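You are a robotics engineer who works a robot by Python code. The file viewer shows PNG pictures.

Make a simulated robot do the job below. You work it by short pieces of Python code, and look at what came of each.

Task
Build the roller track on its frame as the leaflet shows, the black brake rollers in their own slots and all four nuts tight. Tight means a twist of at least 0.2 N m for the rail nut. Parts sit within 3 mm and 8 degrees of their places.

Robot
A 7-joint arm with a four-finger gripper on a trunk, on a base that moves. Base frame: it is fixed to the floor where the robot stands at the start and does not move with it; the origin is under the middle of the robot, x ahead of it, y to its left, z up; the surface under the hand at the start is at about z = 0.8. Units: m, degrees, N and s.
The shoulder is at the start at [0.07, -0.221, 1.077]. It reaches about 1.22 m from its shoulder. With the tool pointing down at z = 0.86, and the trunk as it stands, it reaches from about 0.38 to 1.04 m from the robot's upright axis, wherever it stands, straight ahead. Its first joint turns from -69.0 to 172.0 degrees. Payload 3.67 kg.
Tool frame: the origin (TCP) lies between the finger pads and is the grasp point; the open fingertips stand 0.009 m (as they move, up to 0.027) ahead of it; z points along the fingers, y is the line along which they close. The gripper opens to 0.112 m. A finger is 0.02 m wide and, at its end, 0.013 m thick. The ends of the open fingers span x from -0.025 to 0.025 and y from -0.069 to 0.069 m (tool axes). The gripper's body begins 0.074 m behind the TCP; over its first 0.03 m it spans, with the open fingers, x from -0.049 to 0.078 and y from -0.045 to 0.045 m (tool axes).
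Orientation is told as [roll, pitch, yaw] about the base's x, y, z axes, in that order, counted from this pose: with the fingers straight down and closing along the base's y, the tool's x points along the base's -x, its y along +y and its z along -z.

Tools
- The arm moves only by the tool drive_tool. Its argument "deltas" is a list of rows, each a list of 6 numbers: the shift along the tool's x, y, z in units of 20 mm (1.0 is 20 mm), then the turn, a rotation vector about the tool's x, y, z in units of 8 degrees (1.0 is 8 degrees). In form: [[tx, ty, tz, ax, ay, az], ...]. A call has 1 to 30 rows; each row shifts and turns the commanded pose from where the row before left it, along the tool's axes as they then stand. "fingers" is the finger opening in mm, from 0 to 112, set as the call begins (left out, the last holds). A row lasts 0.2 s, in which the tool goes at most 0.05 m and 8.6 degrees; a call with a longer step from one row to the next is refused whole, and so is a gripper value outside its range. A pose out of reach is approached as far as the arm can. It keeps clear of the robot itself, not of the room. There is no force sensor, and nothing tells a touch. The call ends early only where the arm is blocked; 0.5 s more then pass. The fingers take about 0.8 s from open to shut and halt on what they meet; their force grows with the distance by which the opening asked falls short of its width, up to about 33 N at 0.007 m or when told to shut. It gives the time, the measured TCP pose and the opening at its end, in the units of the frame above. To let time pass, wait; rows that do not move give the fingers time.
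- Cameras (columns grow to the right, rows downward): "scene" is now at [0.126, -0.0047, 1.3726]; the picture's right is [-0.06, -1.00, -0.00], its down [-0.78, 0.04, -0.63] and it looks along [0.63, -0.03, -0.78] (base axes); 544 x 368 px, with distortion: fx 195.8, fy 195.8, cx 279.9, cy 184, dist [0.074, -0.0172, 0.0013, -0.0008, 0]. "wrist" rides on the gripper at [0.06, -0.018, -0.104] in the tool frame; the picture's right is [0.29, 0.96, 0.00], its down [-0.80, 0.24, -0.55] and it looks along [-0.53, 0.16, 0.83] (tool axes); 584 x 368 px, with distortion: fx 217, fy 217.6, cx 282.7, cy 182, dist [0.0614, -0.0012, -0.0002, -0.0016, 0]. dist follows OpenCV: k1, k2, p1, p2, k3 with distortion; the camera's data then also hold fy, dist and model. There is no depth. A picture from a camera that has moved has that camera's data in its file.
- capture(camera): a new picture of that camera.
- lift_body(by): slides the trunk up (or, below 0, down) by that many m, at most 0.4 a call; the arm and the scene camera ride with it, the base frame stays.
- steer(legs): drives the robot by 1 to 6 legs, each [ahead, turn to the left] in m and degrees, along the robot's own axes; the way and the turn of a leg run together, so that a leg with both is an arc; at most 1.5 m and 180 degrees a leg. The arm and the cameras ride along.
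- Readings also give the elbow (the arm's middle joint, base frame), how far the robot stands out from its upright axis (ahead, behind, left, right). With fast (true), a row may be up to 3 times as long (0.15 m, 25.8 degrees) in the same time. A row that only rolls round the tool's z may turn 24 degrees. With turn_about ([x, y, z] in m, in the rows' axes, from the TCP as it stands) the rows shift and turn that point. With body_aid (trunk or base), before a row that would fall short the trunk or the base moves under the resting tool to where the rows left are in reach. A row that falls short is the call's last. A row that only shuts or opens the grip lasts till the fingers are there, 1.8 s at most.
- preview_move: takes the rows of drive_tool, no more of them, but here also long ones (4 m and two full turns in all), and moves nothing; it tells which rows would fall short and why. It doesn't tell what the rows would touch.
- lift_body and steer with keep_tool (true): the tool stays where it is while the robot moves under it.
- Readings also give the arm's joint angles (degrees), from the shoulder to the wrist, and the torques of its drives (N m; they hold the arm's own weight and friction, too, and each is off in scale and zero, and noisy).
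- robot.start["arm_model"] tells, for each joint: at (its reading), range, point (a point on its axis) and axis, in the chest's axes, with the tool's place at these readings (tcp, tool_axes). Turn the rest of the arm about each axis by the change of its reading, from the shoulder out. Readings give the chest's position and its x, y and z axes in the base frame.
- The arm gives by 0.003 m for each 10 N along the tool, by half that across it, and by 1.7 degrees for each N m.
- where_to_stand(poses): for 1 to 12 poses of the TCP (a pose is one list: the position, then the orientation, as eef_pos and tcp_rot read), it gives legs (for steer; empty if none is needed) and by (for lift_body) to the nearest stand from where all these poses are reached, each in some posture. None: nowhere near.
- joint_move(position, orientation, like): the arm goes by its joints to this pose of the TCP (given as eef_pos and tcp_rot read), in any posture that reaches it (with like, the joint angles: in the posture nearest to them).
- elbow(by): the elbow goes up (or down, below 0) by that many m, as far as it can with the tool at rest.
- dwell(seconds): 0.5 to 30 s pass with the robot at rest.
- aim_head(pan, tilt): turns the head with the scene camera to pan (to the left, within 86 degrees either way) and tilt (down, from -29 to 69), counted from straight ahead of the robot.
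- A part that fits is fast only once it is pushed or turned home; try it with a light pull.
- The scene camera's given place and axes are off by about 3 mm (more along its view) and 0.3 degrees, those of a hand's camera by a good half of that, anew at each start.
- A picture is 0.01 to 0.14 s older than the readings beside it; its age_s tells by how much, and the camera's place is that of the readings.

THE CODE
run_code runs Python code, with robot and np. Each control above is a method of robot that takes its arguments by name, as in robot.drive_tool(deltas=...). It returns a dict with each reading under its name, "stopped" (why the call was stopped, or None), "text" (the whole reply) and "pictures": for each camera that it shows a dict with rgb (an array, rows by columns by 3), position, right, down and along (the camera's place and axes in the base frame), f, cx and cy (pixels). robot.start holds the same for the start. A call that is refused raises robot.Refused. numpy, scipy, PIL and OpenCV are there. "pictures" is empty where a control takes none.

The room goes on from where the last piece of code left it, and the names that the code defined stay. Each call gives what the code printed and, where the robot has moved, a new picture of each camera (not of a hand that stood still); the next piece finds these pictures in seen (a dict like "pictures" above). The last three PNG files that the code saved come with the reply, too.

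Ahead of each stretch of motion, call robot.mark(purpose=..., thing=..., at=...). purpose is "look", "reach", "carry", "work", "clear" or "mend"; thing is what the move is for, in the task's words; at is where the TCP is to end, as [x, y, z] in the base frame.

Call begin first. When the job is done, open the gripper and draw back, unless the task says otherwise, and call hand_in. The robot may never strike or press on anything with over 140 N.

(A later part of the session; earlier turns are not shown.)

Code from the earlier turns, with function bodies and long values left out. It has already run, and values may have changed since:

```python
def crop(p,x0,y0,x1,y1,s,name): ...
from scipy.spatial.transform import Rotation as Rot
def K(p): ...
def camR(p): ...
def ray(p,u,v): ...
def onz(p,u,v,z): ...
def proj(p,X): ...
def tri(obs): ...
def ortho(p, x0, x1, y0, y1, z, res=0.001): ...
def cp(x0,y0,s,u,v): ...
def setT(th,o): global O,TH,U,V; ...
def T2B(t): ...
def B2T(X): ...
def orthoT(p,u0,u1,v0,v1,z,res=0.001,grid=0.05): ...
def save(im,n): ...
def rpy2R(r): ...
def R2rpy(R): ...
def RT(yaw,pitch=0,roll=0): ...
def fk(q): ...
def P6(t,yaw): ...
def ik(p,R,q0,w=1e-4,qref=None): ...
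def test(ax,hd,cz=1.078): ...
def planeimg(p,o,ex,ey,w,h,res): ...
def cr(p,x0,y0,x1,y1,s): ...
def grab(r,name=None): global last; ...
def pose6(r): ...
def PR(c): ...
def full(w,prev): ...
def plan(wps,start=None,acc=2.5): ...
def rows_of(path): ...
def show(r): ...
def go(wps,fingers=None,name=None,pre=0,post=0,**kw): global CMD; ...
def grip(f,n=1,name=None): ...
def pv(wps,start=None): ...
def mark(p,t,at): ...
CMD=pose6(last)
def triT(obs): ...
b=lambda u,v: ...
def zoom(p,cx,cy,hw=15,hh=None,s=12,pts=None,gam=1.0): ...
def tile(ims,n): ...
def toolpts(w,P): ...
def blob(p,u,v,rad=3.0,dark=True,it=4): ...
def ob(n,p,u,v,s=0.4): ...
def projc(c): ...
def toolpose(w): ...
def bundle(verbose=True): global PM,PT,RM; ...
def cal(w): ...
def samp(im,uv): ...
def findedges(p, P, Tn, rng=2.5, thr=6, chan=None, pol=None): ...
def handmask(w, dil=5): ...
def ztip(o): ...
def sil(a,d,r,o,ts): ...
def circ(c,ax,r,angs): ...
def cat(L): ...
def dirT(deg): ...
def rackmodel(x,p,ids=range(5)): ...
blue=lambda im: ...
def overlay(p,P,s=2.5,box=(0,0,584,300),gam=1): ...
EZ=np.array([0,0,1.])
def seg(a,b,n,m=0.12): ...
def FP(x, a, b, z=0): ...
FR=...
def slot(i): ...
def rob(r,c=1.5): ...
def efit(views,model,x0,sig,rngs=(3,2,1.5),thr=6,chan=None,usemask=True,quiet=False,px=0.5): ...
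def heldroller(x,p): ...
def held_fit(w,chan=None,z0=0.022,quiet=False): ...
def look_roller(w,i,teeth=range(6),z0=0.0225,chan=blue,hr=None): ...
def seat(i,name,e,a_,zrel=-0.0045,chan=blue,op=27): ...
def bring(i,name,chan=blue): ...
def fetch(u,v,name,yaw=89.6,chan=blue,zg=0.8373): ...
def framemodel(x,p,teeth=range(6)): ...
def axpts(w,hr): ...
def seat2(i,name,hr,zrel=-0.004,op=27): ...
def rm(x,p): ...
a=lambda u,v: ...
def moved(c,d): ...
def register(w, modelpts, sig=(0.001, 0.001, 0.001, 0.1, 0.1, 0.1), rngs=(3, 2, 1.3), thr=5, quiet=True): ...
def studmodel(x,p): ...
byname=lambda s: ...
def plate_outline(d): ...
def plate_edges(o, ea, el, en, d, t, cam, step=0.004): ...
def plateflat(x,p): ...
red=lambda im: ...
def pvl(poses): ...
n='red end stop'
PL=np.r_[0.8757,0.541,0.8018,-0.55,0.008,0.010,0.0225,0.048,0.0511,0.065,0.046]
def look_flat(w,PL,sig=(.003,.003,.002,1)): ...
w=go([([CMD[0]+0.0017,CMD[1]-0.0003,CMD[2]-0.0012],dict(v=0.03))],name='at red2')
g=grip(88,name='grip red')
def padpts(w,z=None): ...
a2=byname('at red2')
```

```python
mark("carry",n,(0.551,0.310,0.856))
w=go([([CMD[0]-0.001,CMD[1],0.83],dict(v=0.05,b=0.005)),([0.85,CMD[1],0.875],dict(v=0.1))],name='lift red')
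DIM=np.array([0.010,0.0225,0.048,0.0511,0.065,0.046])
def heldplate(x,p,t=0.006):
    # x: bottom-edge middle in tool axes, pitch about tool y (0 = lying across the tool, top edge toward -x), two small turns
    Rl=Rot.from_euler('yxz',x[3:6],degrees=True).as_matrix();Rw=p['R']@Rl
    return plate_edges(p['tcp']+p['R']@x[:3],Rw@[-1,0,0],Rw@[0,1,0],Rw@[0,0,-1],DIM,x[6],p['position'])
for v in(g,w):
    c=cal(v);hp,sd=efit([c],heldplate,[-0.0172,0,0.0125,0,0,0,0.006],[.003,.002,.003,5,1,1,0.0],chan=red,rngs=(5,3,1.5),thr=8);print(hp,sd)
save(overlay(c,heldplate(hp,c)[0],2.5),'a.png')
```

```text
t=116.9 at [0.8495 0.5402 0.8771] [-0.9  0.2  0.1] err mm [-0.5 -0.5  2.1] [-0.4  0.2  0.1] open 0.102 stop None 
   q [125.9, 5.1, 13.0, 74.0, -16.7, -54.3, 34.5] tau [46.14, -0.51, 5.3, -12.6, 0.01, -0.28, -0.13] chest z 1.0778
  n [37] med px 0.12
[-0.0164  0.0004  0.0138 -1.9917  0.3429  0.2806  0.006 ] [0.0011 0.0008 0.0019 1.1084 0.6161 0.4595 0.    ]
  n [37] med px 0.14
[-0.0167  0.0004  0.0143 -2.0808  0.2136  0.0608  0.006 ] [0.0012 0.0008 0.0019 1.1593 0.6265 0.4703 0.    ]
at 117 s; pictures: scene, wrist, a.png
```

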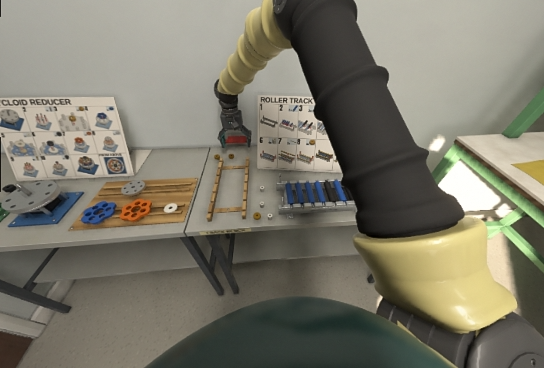

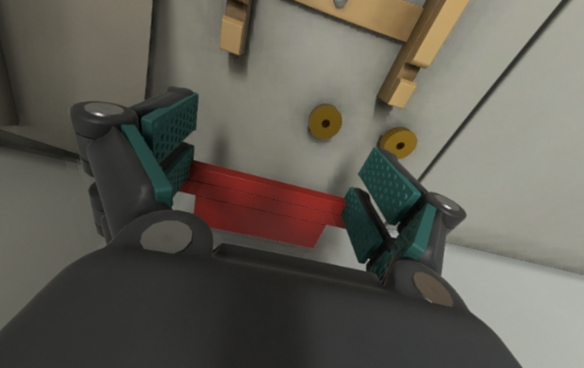

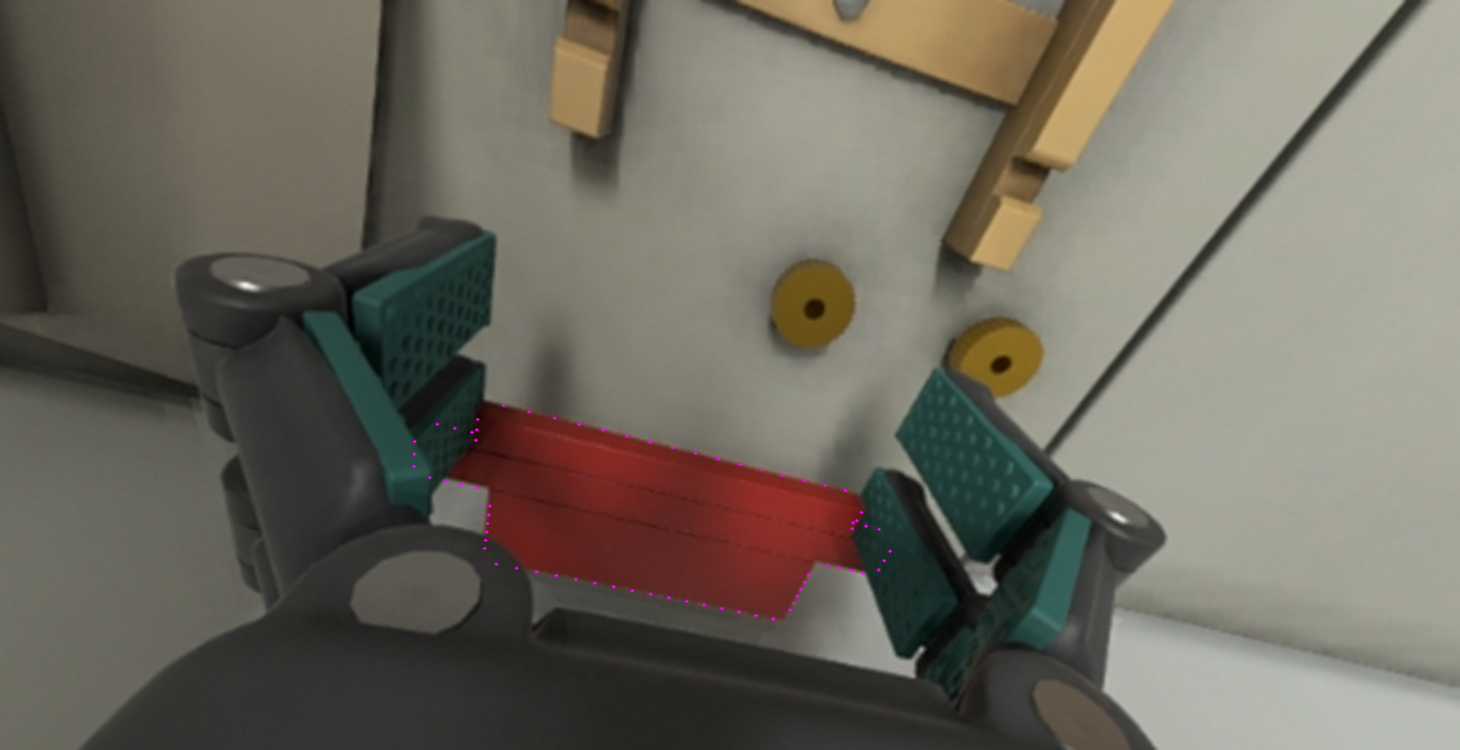

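```python
P4=[([0.70,0.54,0.93,-20],dict(b=0.05)),([0.57,0.40,0.935,-70],dict(b=0.05)),([0.552,0.309,0.93,-90.2],dict(b=0.025)),([0.552,0.309,0.866,-90.2],dict(v=0.08))]
t=robot.preview_move(deltas=rows_of(plan(P4)))['text'];print(t);assert 'every row' in t
w=go(P4,name='hover flat')
def rollers(p,ids=range(1,8)):
    return cat([sil(FP(FR,0,(4-i)*FR[6],-0.0085),dirT(FR[3]),0.012,p['position'],np.linspace(-0.045,0.045,10)) for i in ids])
c,d=register(w,lambda p:framemodel(FR,p));print(d)
hp,sd=efit([c],heldplate,[-0.016,0,0.0125,0,0,0,0.006],[.003,.002,.001,3,1,1,0.0],chan=red,rngs=(5,3,1.5),thr=8);print(hp)
print('bottom edge',B2T(c['tcp']+c['R']@hp[:3]),'tcp',B2T(c['tcp']),slot(2),slot(3))
save(overlay(c,np.vstack([heldplate(hp,c)[0],framemodel(FR,c)[0],rollers(c)[0]]),2.5),'a.png')
```

```text
every row is in reach
t=120.7 at [0.5517 0.3106 0.8674] [-90.2   0.4  -0.1] err mm [-0.3  1.6  1.4] [ 0.   0.4 -0.1] open 0.102 stop None 
   q [152.0, -0.3, -9.1, 130.6, 13.0, -22.3, 90.4] tau [29.22, -2.5, 0.31, -8.38, 0.02, -0.25, -0.01] chest z 1.0775
[ 0.0008 -0.0009 -0.0013 -0.0445 -0.0014  0.0039]
  n [36] med px 0.11
[-0.0151 -0.0005  0.0126 -2.1966  0.4083  0.2851  0.006 ]
bottom edge [0.552  0.2958 0.8537] tcp [0.5525 0.3109 0.8664] [0.551  0.2893 0.8373] [0.5508 0.2513 0.8373]
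at 121 s; pictures: scene, wrist, a.png
```

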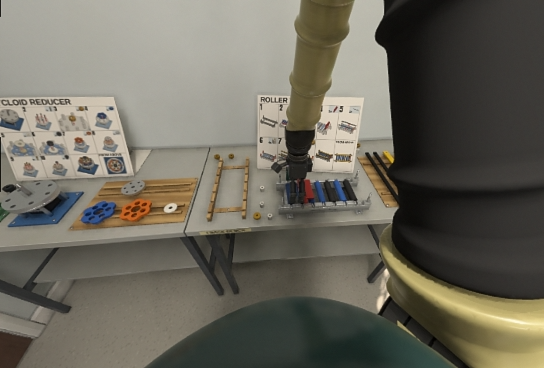

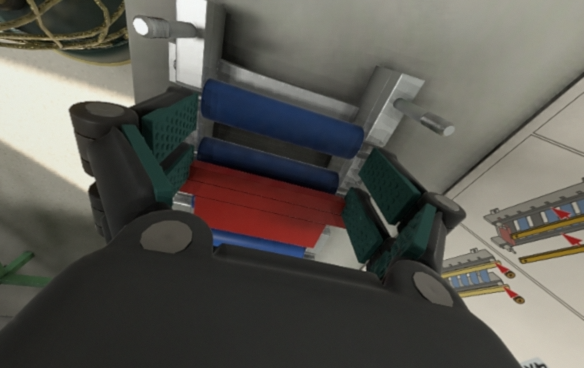

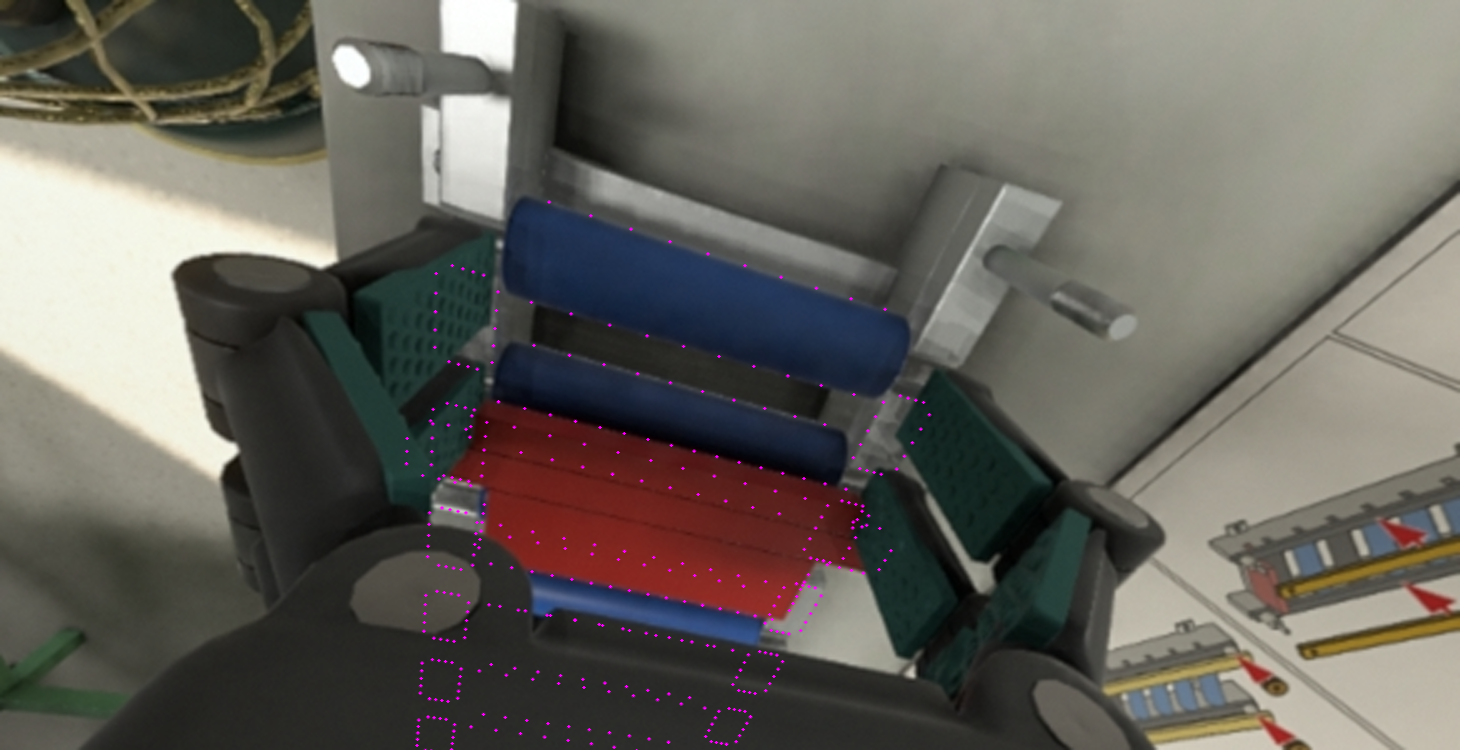

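```python
w=go([([CMD[0]-0.001,CMD[1]-0.0013,CMD[2]-0.004],dict(v=0.03,b=0.002)),([CMD[0]-0.001,CMD[1]-0.0013,CMD[2]-0.0098],dict(v=0.03))],name='laid')
c,d=register(w,lambda p:cat([framemodel(FR,p),rollers(p,[1])]));print(d,B2T(c['tcp']))
mark("clear",n,(0.551,0.30,0.90))
g=grip(112,name='open flat')
c,d=register(g,lambda p:cat([framemodel(FR,p),rollers(p,[1])]));print(d,B2T(c['tcp']))
PF,sd=efit([c],plateflat,np.r_[0.551,0.294,0.8438,-90.2,0.006,DIM],[.003,.003,.002,1]+[0]*7,chan=red,rngs=(4,2.5,1.5),thr=8);print(PF[:4])
save(overlay(c,plateflat(PF,c)[0],2.5),'a.png')
```

```text
t=121.4 at [0.551  0.3082 0.8582] [-90.2   0.3   0. ] err mm [-0.   0.5  2. ] [0.  0.3 0. ] open 0.102 stop None 
   q [151.1, -0.1, -9.1, 130.7, 13.1, -21.1, 90.1] tau [28.33, -1.11, -1.23, -7.97, -0.15, -0.2, -0.09] chest z 1.0776
[-0.0003  0.0004  0.0012 -0.0338 -0.0029  0.0302] [0.5504 0.3106 0.8592]
t=122.0 at [0.5522 0.309  0.8559] [-90.2   0.3  -0.1] err mm [ 1.2  1.3 -0.3] [ 0.   0.3 -0.1] open 0.1121 stop None 
   q [151.0, 0.0, -9.1, 130.8, 13.1, -21.0, 90.1] tau [29.55, -1.88, -0.29, -8.02, -0.11, -0.32, -0.11] chest z 1.0775
[-0.0005  0.0004  0.0009 -0.0185 -0.0104 -0.0248] [0.5511 0.31   0.858 ]
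  n [40] med px 0.16
[  0.5496   0.2966   0.8492 -90.1966]
at 122 s; pictures: scene, wrist, a.png
```

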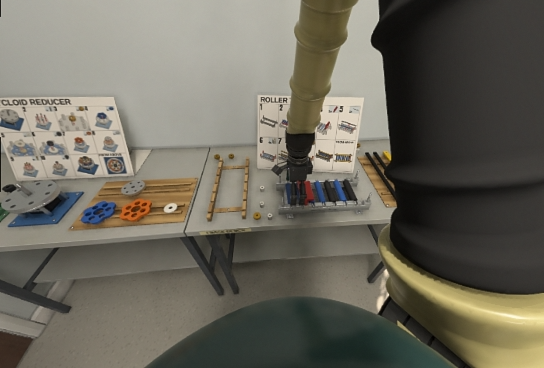

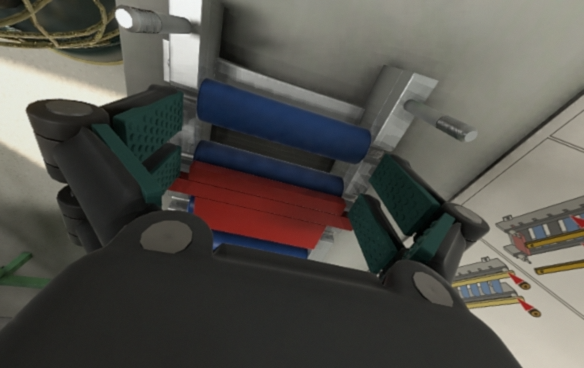

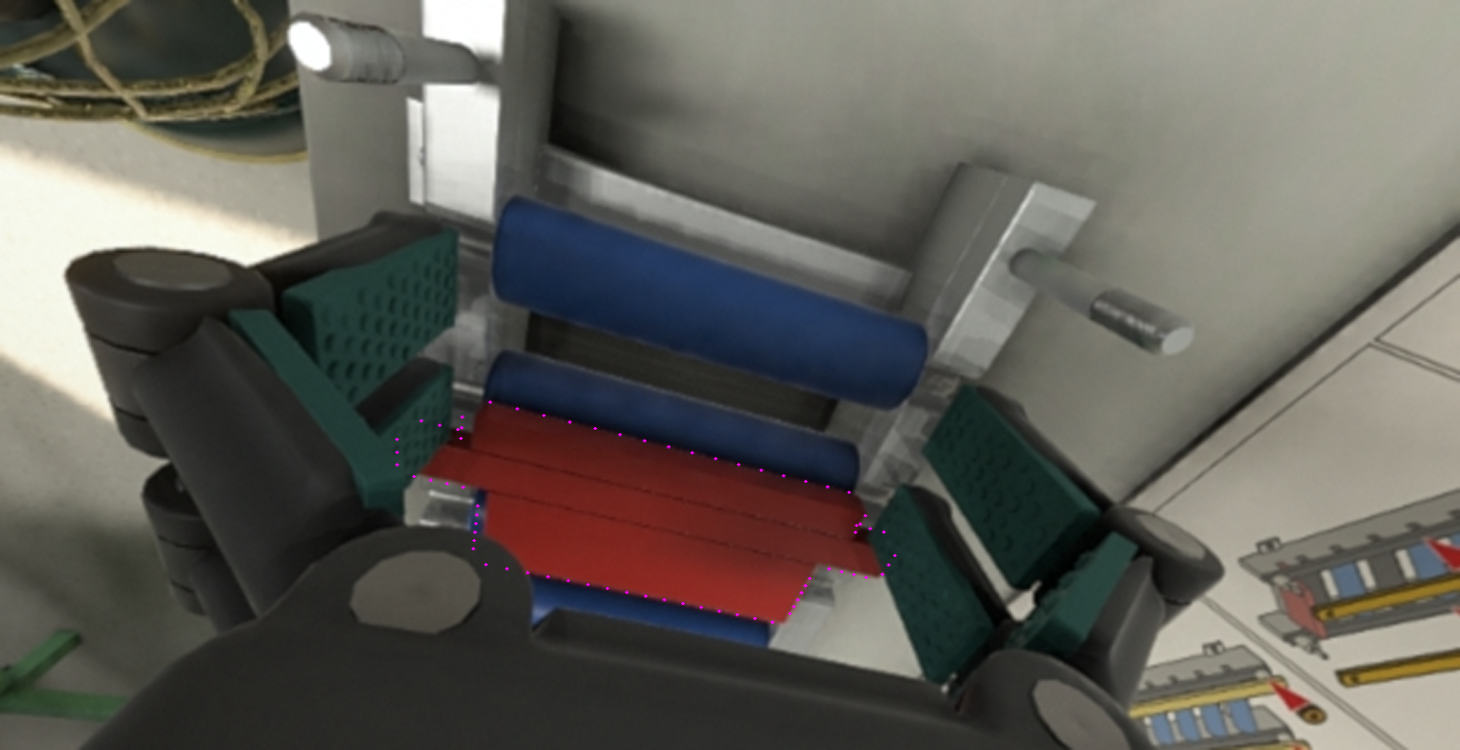

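```python
redn=lambda im:np.clip((im[...,0]-im[...,1])/(im[...,0]+im[...,1]+10),0,1)*200
PF,sd=efit([c],plateflat,np.r_[0.5505,0.294,0.8438,-90.2,0.006,DIM],[.003,.003,.002,1]+[0]*7,chan=redn,rngs=(3,2.5,1.5),thr=10);print(PF[:4])
def tcp_for(corner,yaw,pitch,loc):
    return B2T(T2B(corner)-RT(yaw,pitch)@np.array(loc))
G2=tcp_for((0.5515,0.2575,0.8410),-90.2,70,(-0.0247,0,0.0176));print(G2)
mark("reach",n,G2)
P5=[([CMD[0],CMD[1]-0.003,0.895],dict(b=0.02)),([G2[0],G2[1]-0.012,0.91,-90.2,62],dict(b=0.03)),([G2[0],G2[1]-0.008,G2[2]+0.022,-90.2,70],dict(v=0.1))]
t=robot.preview_move(deltas=rows_of(plan(P5+[list(G2)])))['text'];print(t);assert 'every row' in t
w=go(P5,name='pre regrip')
crop(seen['scene'],250,100,420,230,6,'b.png')
def reg_all(w,ids=(1,)): return register(w,lambda p:cat([framemodel(FR,p),rollers(p,ids),studs(p)]),sig=(.0015,.0015,.0015,.15,.15,.15))
SB={'NL':(-0.059,0.1468),'FL':(0.059,0.1468),'NR':(-0.059,-0.1542),'FR':(0.059,-0.1542)}
def studs(p,ks=SB,z0=0.008):
    return cat([sil(FP(FR,*SB[k]),EZ,0.003,p['position'],np.linspace(z0,0.043,10)) for k in ks])
c,d=reg_all(w);print(d)
PF2,sd=efit([c],plateflat,PF,[.003,.003,.002,1]+[0]*7,chan=redn,rngs=(4,2.5,1.5),thr=10);print(PF2[:4],sd[:4])
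save(overlay(c,np.vstack([plateflat(PF2,c)[0],framemodel(FR,c)[0],studs(c)[0]]),2.5),'a.png')
```

```text
n [40] med px 0.18
[  0.5513   0.2953   0.8461 -90.3414]
[0.5515 0.2494 0.8702]
every row is in reach
t=124.9 at [0.5519 0.2402 0.8918] [-90.3  70.2  -0.1] err mm [ 0.4 -1.2 -0.4] [-0.1  0.2 -0.1] open 0.1121 stop None 
   q [166.2, 56.3, -25.7, 126.7, 37.4, -44.5, 36.1] tau [19.63, -32.03, 12.41, -4.52, 0.39, -1.69, -0.07] chest z 1.0774
[ 0.0005 -0.0017 -0.0014 -0.1573  0.0002  0.1057]
  n [55] med px 0.27
[  0.5519   0.2935   0.845  -90.3207] [0.0001 0.0002 0.0002 0.1654]
at 125 s; pictures: scene, wrist, b.png, a.png
```

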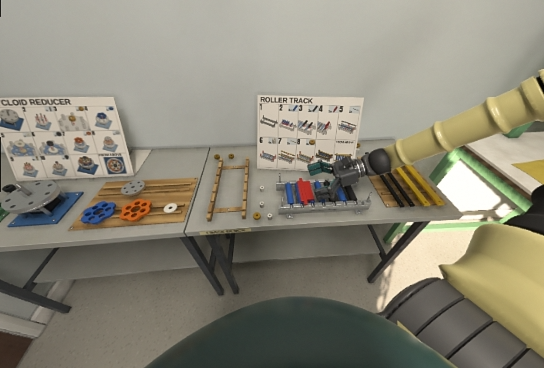

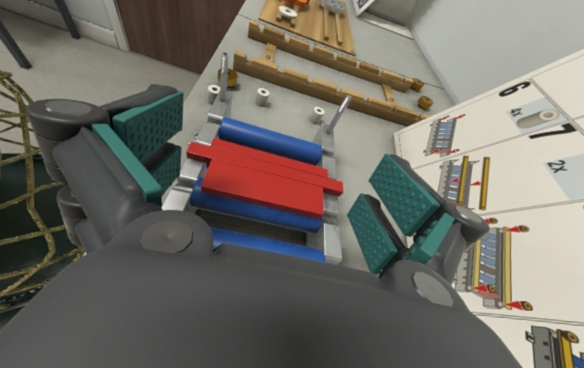

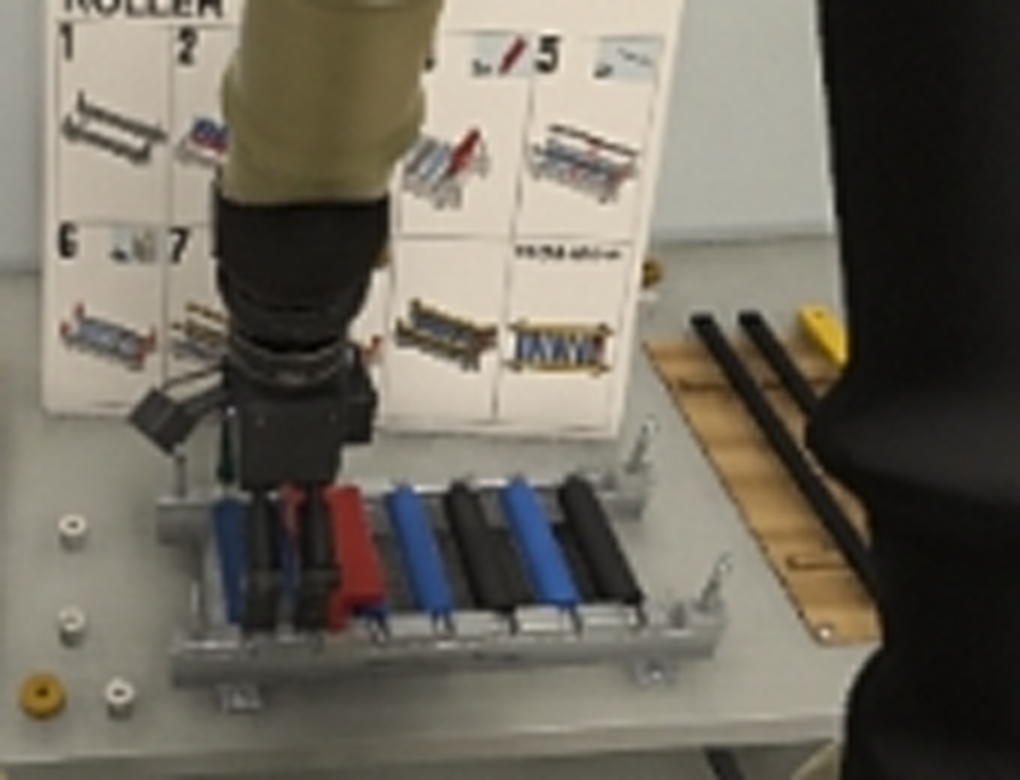

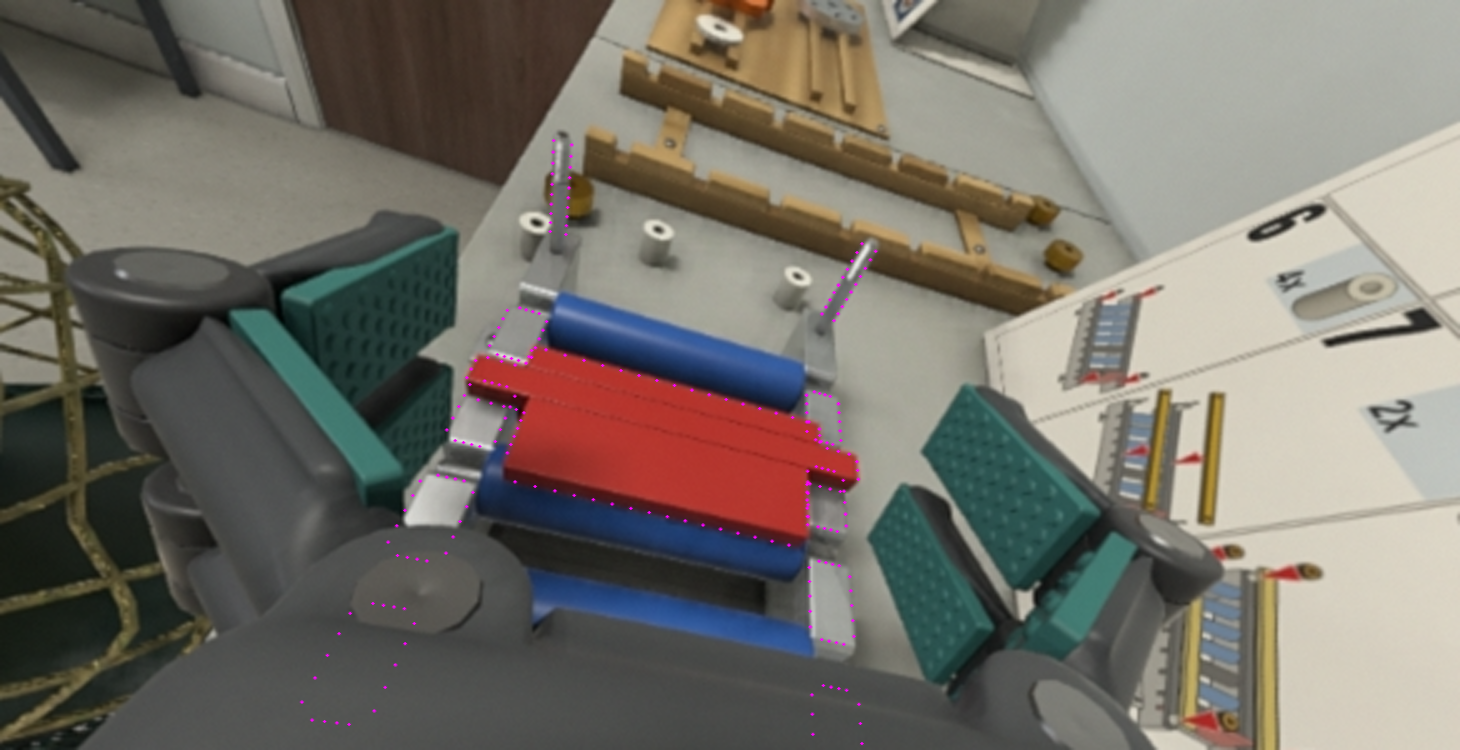

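```python
cg,_=reg_all(g);cw=c
PF3,sd=efit([cg,cw],plateflat,np.r_[PF2[:4],0.007,DIM],[.003,.003,.002,1,.002]+[.001]*6,chan=redn,rngs=(2.5,1.5),thr=10);print(PF3,sd)
PF4,sd=efit([cg,cw],plateflat,np.r_[PF2[:4],0.007,DIM],[.003,.003,.002,1,.002]+[.001]*6,rngs=(2,1.3),thr=10);print(PF4,sd)
def topface(x):
    ea=dirT(x[3]);el=dirT(90+x[3]);o=T2B(x[:3])
    return np.array([o+a*ea+b*el+s*EZ*x[4]/2 for a,b in plate_outline(x[5:11]) for s in(1,-1)])
save(tile([zoom(cw,265,178,85,45,8,proj(cw,topface(PF4))),zoom(cg,265,203,95,50,8,proj(cg,topface(PF4)))],1),'a.png')
print('true-cmd',B2T(cw['tcp'])-CMD[:3],R2rpy(cw['R']))
crop(seen['scene'],270,120,440,230,7,'b.png')
```

```text
n [41, 66] med px 0.17
[  0.5516   0.2943   0.8457 -90.2658   0.0085   0.012    0.0215   0.0487   0.0501   0.0639   0.0454] [0.0001 0.0003 0.0001 0.1032 0.0008 0.0002 0.0006 0.0006 0.0002 0.0002 0.0002]
  n [40, 69] med px 0.16
[  0.5518   0.2937   0.8453 -90.3397   0.0077   0.01     0.0215   0.0483   0.0506   0.0646   0.0458] [0.0001 0.0003 0.0001 0.1072 0.0008 0.0003 0.0006 0.0006 0.0002 0.0002 0.0002]
true-cmd [ 0.0005 -0.0018 -0.0006] [   0.1054   70.0408 -106.9762]
at 125 s; pictures: a.png, b.png
```

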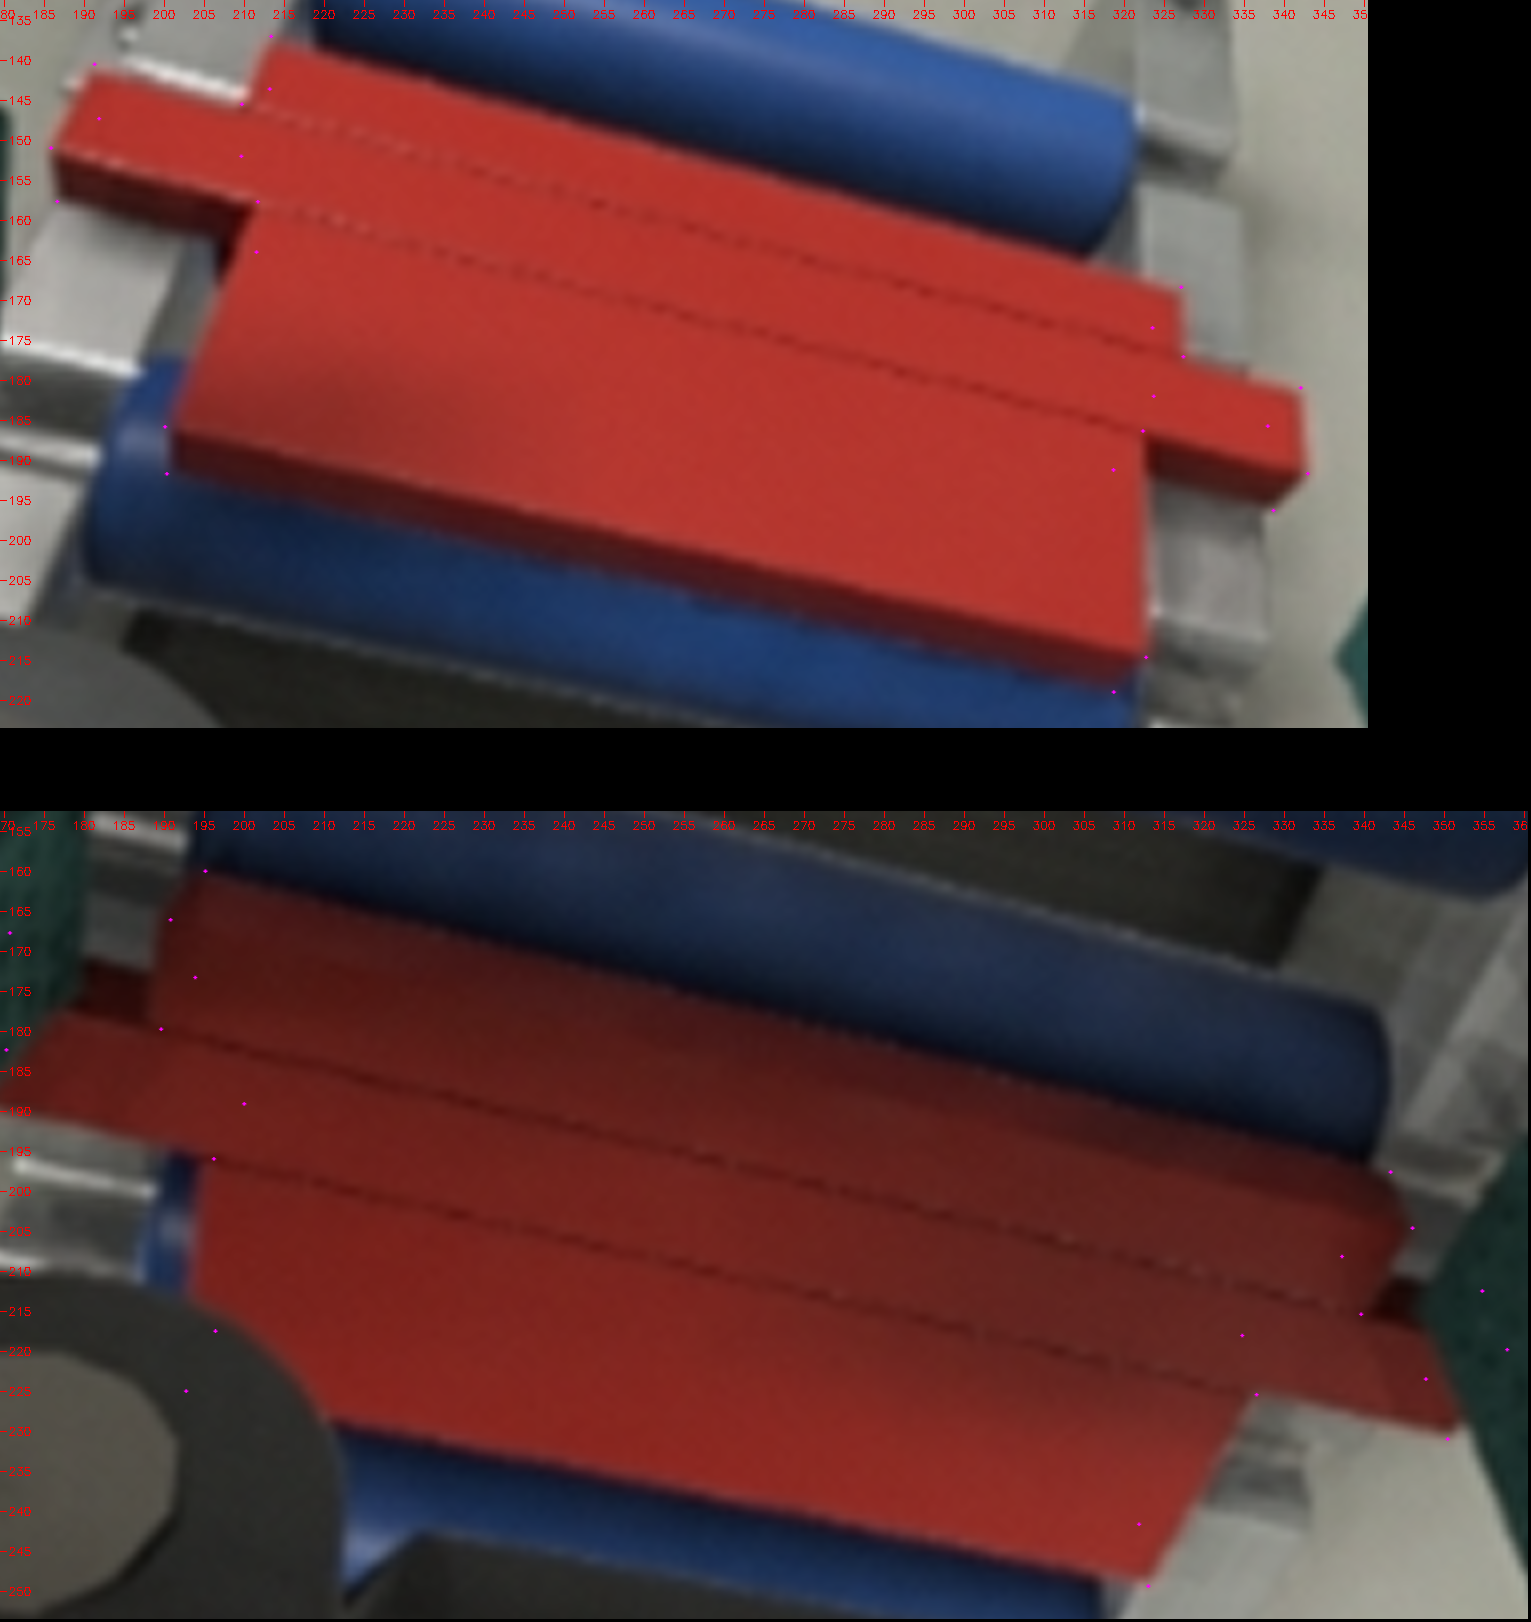

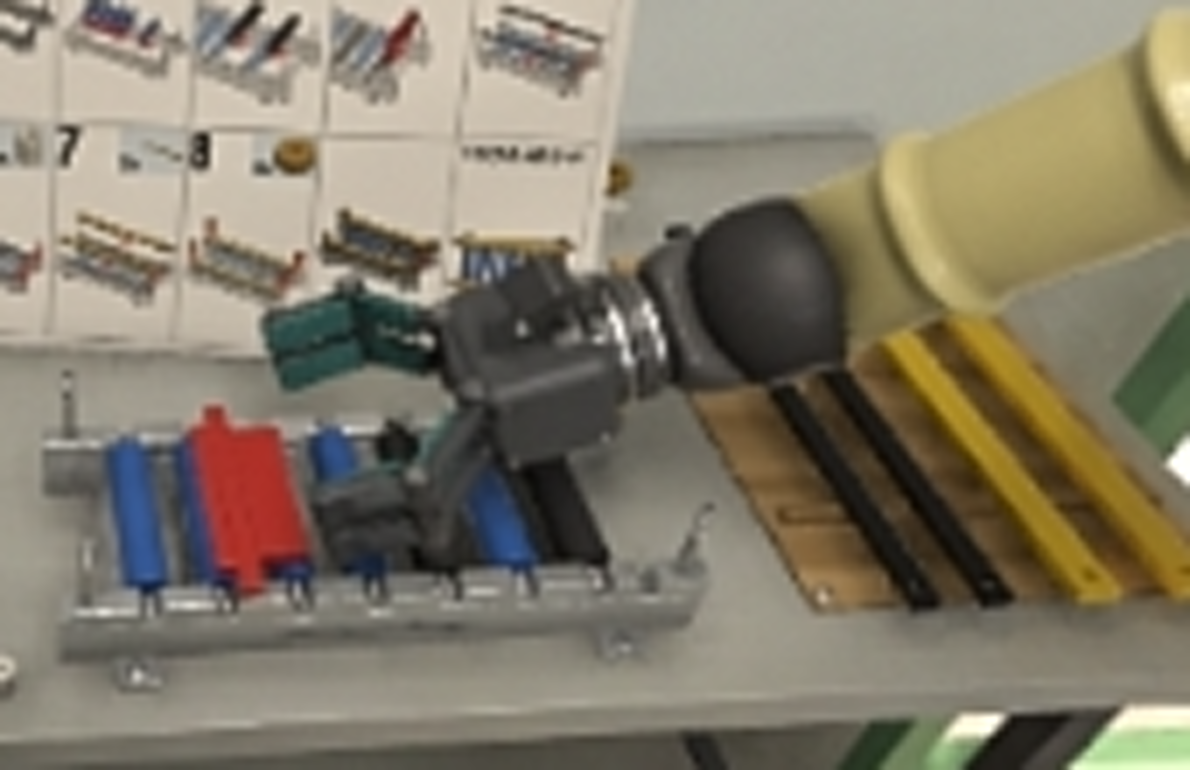

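```python
DIM=np.array([0.010,0.0218,0.048,0.0508,0.0648,0.0458]);PF=np.r_[0.5518,0.2937,0.8451,-90.3,0.008,DIM]
G2=tcp_for((0.5516,0.2577,0.8422),-90.3,70,(-0.0247,0,0.0176))-[0.0005,-0.0016,-0.0002];print(G2)
w=go([([G2[0],G2[1]-0.001,G2[2]+0.008,-90.3],dict(v=0.05,b=0.003)),([G2[0],G2[1],G2[2]],dict(v=0.03))],fingers=104,name='at regrip')
def rel_corner(w):
    c,d=reg_all(w)
    x,sd=efit([c],plateflat,PF,[.002,.002,.001,1]+[0]*7,rngs=(3,2,1.3),thr=10);print(x[:4],'true-cmd',B2T(c['tcp'])-CMD[:3])
    for s in(-1,1): print(' corner when shut',B2T(c['tcp']+c['R']@[-0.0247,s*0.046,0.0176]))
    save(overlay(c,np.vstack([plateflat(x,c)[0],framemodel(FR,c)[0],studs(c)[0]]),2.5),'a.png');return c,x
c,x=rel_corner(w)
```

```text
[0.5511 0.2512 0.8716]
t=126.2 at [0.5501 0.2515 0.8745] [-90.3  70.3  -0.1] err mm [-1.   0.3  2.9] [ 0.   0.3 -0.1] open 0.1038 stop None 
   q [159.5, 53.3, -23.2, 126.7, 44.3, -46.1, 28.6] tau [20.8, -28.89, 11.23, -4.06, 0.38, -1.66, -0.11] chest z 1.0753
  n [56] med px 0.12
[  0.552    0.2945   0.8443 -90.4341] true-cmd [ 0.0003 -0.0006 -0.0003]
 corner when shut [0.5054 0.2588 0.842 ]
 corner when shut [0.5974 0.2587 0.8422]
at 126 s; pictures: scene, wrist, a.png
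```

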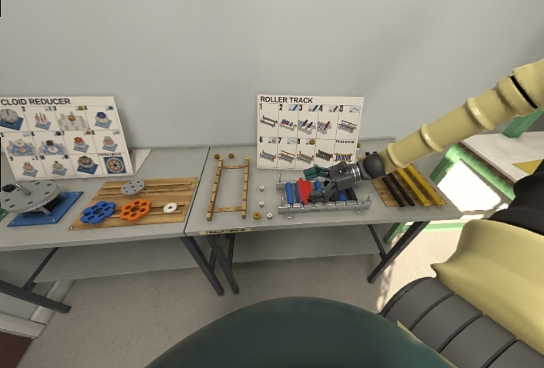

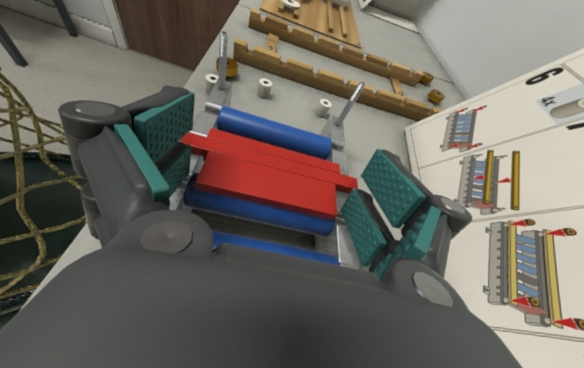

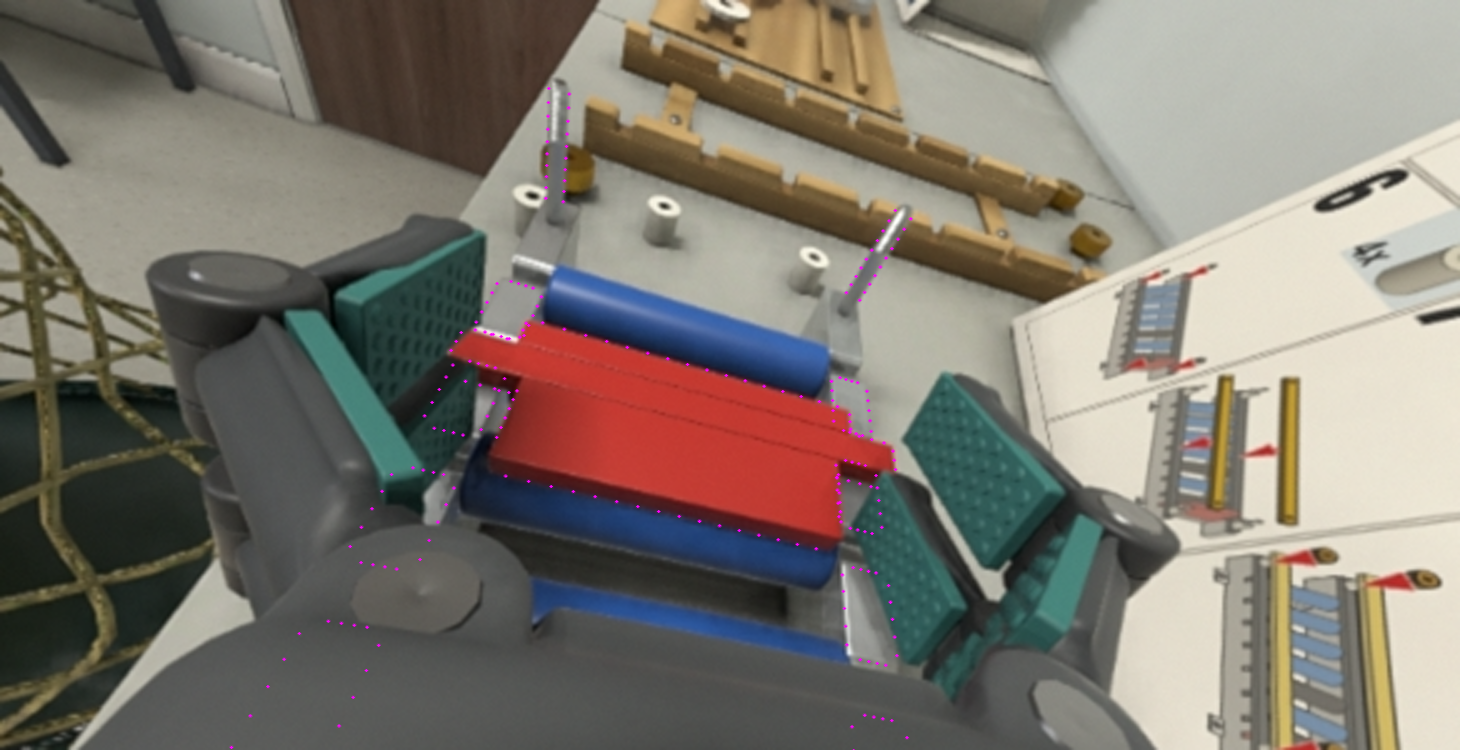

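```python
g=grip(78,name='regrip')
c,x=rel_corner(g)
```

```text
t=126.7 at [0.5502 0.2513 0.8743] [-90.7  70.3  -0.2] err mm [-0.9  0.1  2.7] [-0.4  0.3 -0.2] open 0.0918 stop None 
   q [159.8, 53.5, -23.4, 126.9, 44.6, -45.7, 28.4] tau [20.59, -29.72, 10.98, -4.4, 0.46, -1.64, -0.07] chest z 1.0754
  n [5] med px 0.11
[  0.5537   0.2909   0.8447 -90.1425] true-cmd [-0.0003 -0.0005  0.0043]
 corner when shut [0.5048 0.2596 0.8468]
 corner when shut [0.5968 0.2584 0.8466]
at 127 s; pictures: scene, wrist, a.png
```

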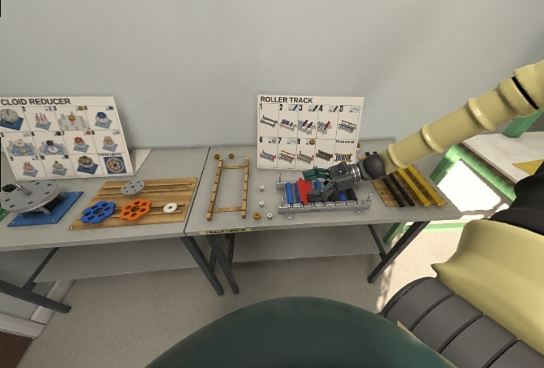

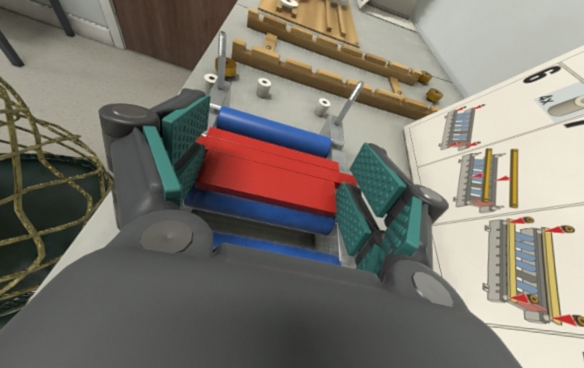

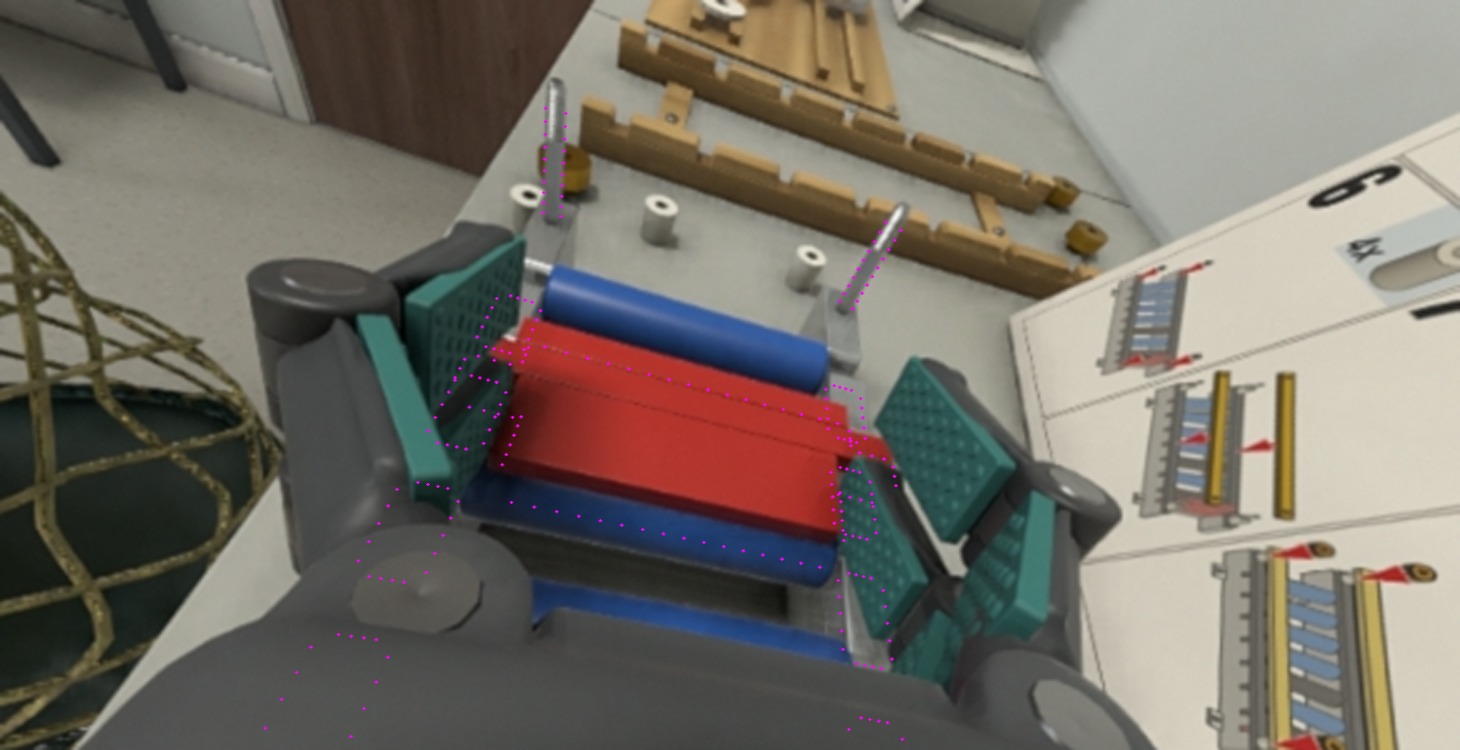

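```python
ca,_=reg_all(byname('at regrip'))
o=ca['R'].T@(T2B((0.5517,0.2945,0.8446))-ca['tcp']);ea=ca['R'].T@dirT(-90.3);print(o,ea)
pit=np.degrees(np.arctan2(ea[2],-ea[0]));print(pit)
cg=cal(g)
HP,sd=efit([cg],heldplate,[o[0],0,o[2],pit,0,0,0.008],[.002,.001,.002,1,.7,.7,0.0],chan=redn,rngs=(5,3,1.5),thr=10);print(HP,sd)
STOP=B2T(FP(FR,0,-0.138));print(STOP)
G3=tcp_for((STOP[0]+0.0005,STOP[1]+0.001,FR[2]+0.006),-90.2,-20,HP[:3]);print(G3)
mark("carry",n,G3-[0,0,0.024])
P6_=[([CMD[0],CMD[1],0.905],dict(v=0.08,b=0.015)),([G3[0],0.19,0.935,-90.2,30],dict(b=0.04)),([G3[0],G3[1]+0.012,0.925,-90.2,-18],dict(b=0.015)),([G3[0],G3[1],G3[2],-90.2,-20],dict(v=0.06))]
t=robot.preview_move(deltas=rows_of(plan(P6_+[list(G3-[0,0,0.025])])))['text'];print(t);assert 'every row' in t
w=go(P6_,name='hover stop')
def framemodel2(p):
    out=[framemodel(FR,p)]
    for s in(-1,1):
        for b in(-0.138+0.0065,-0.138-0.0065,-0.168): out.append(seg(FP(FR,s*FR[4],b),FP(FR,s*(FR[4]+FR[5]),b),4,0.25))
    return cat(out)
c,d=register(w,lambda p:cat([framemodel2(p),rollers(p,(5,6,7)),studs(p)]),sig=(.0015,.0015,.0015,.15,.15,.15));print(d)
hp,sd=efit([c],heldplate,HP,[.002,.001,.002,3,.7,.7,0.0],chan=redn,rngs=(5,3,1.5),thr=10);print(hp,sd)
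save(overlay(c,np.vstack([heldplate(hp,c)[0],framemodel2(c)[0],studs(c)[0],rollers(c,(5,6,7))[0]]),2.5),'a.png')
```

```text
[-0.0102  0.0002  0.0504] [-0.3408 -0.0038 -0.9401]
-70.07564846448511
  n [36] med px 0.15
[ -0.0093  -0.0004   0.0525 -68.6183   0.3336   0.0493   0.008 ] [0.0002 0.0002 0.0005 0.5994 0.5221 0.3265 0.    ]
[0.5501 0.0754 0.8373]
[0.5511 0.1031 0.8895]
every row is in reach
t=131.0 at [0.5497 0.1031 0.8901] [-90.3 -19.5  -0.1] err mm [-1.4  0.   0.6] [-0.1  0.5 -0.1] open 0.0918 stop None 
   q [143.9, -12.8, -36.0, 132.1, 25.9, -23.3, 62.0] tau [29.87, -2.32, -7.51, -7.75, -0.3, -0.07, -0.04] chest z 1.0768
[ 0.0018 -0.0004 -0.0015  0.0553  0.1187  0.1922]
  n [40] med px 0.07
[ -0.0108  -0.0001   0.0514 -68.6439   0.3516  -0.0082   0.008 ] [0.0002 0.0001 0.0004 0.5684 0.4486 0.2832 0.    ]
at 131 s; pictures: scene, wrist, a.png
```

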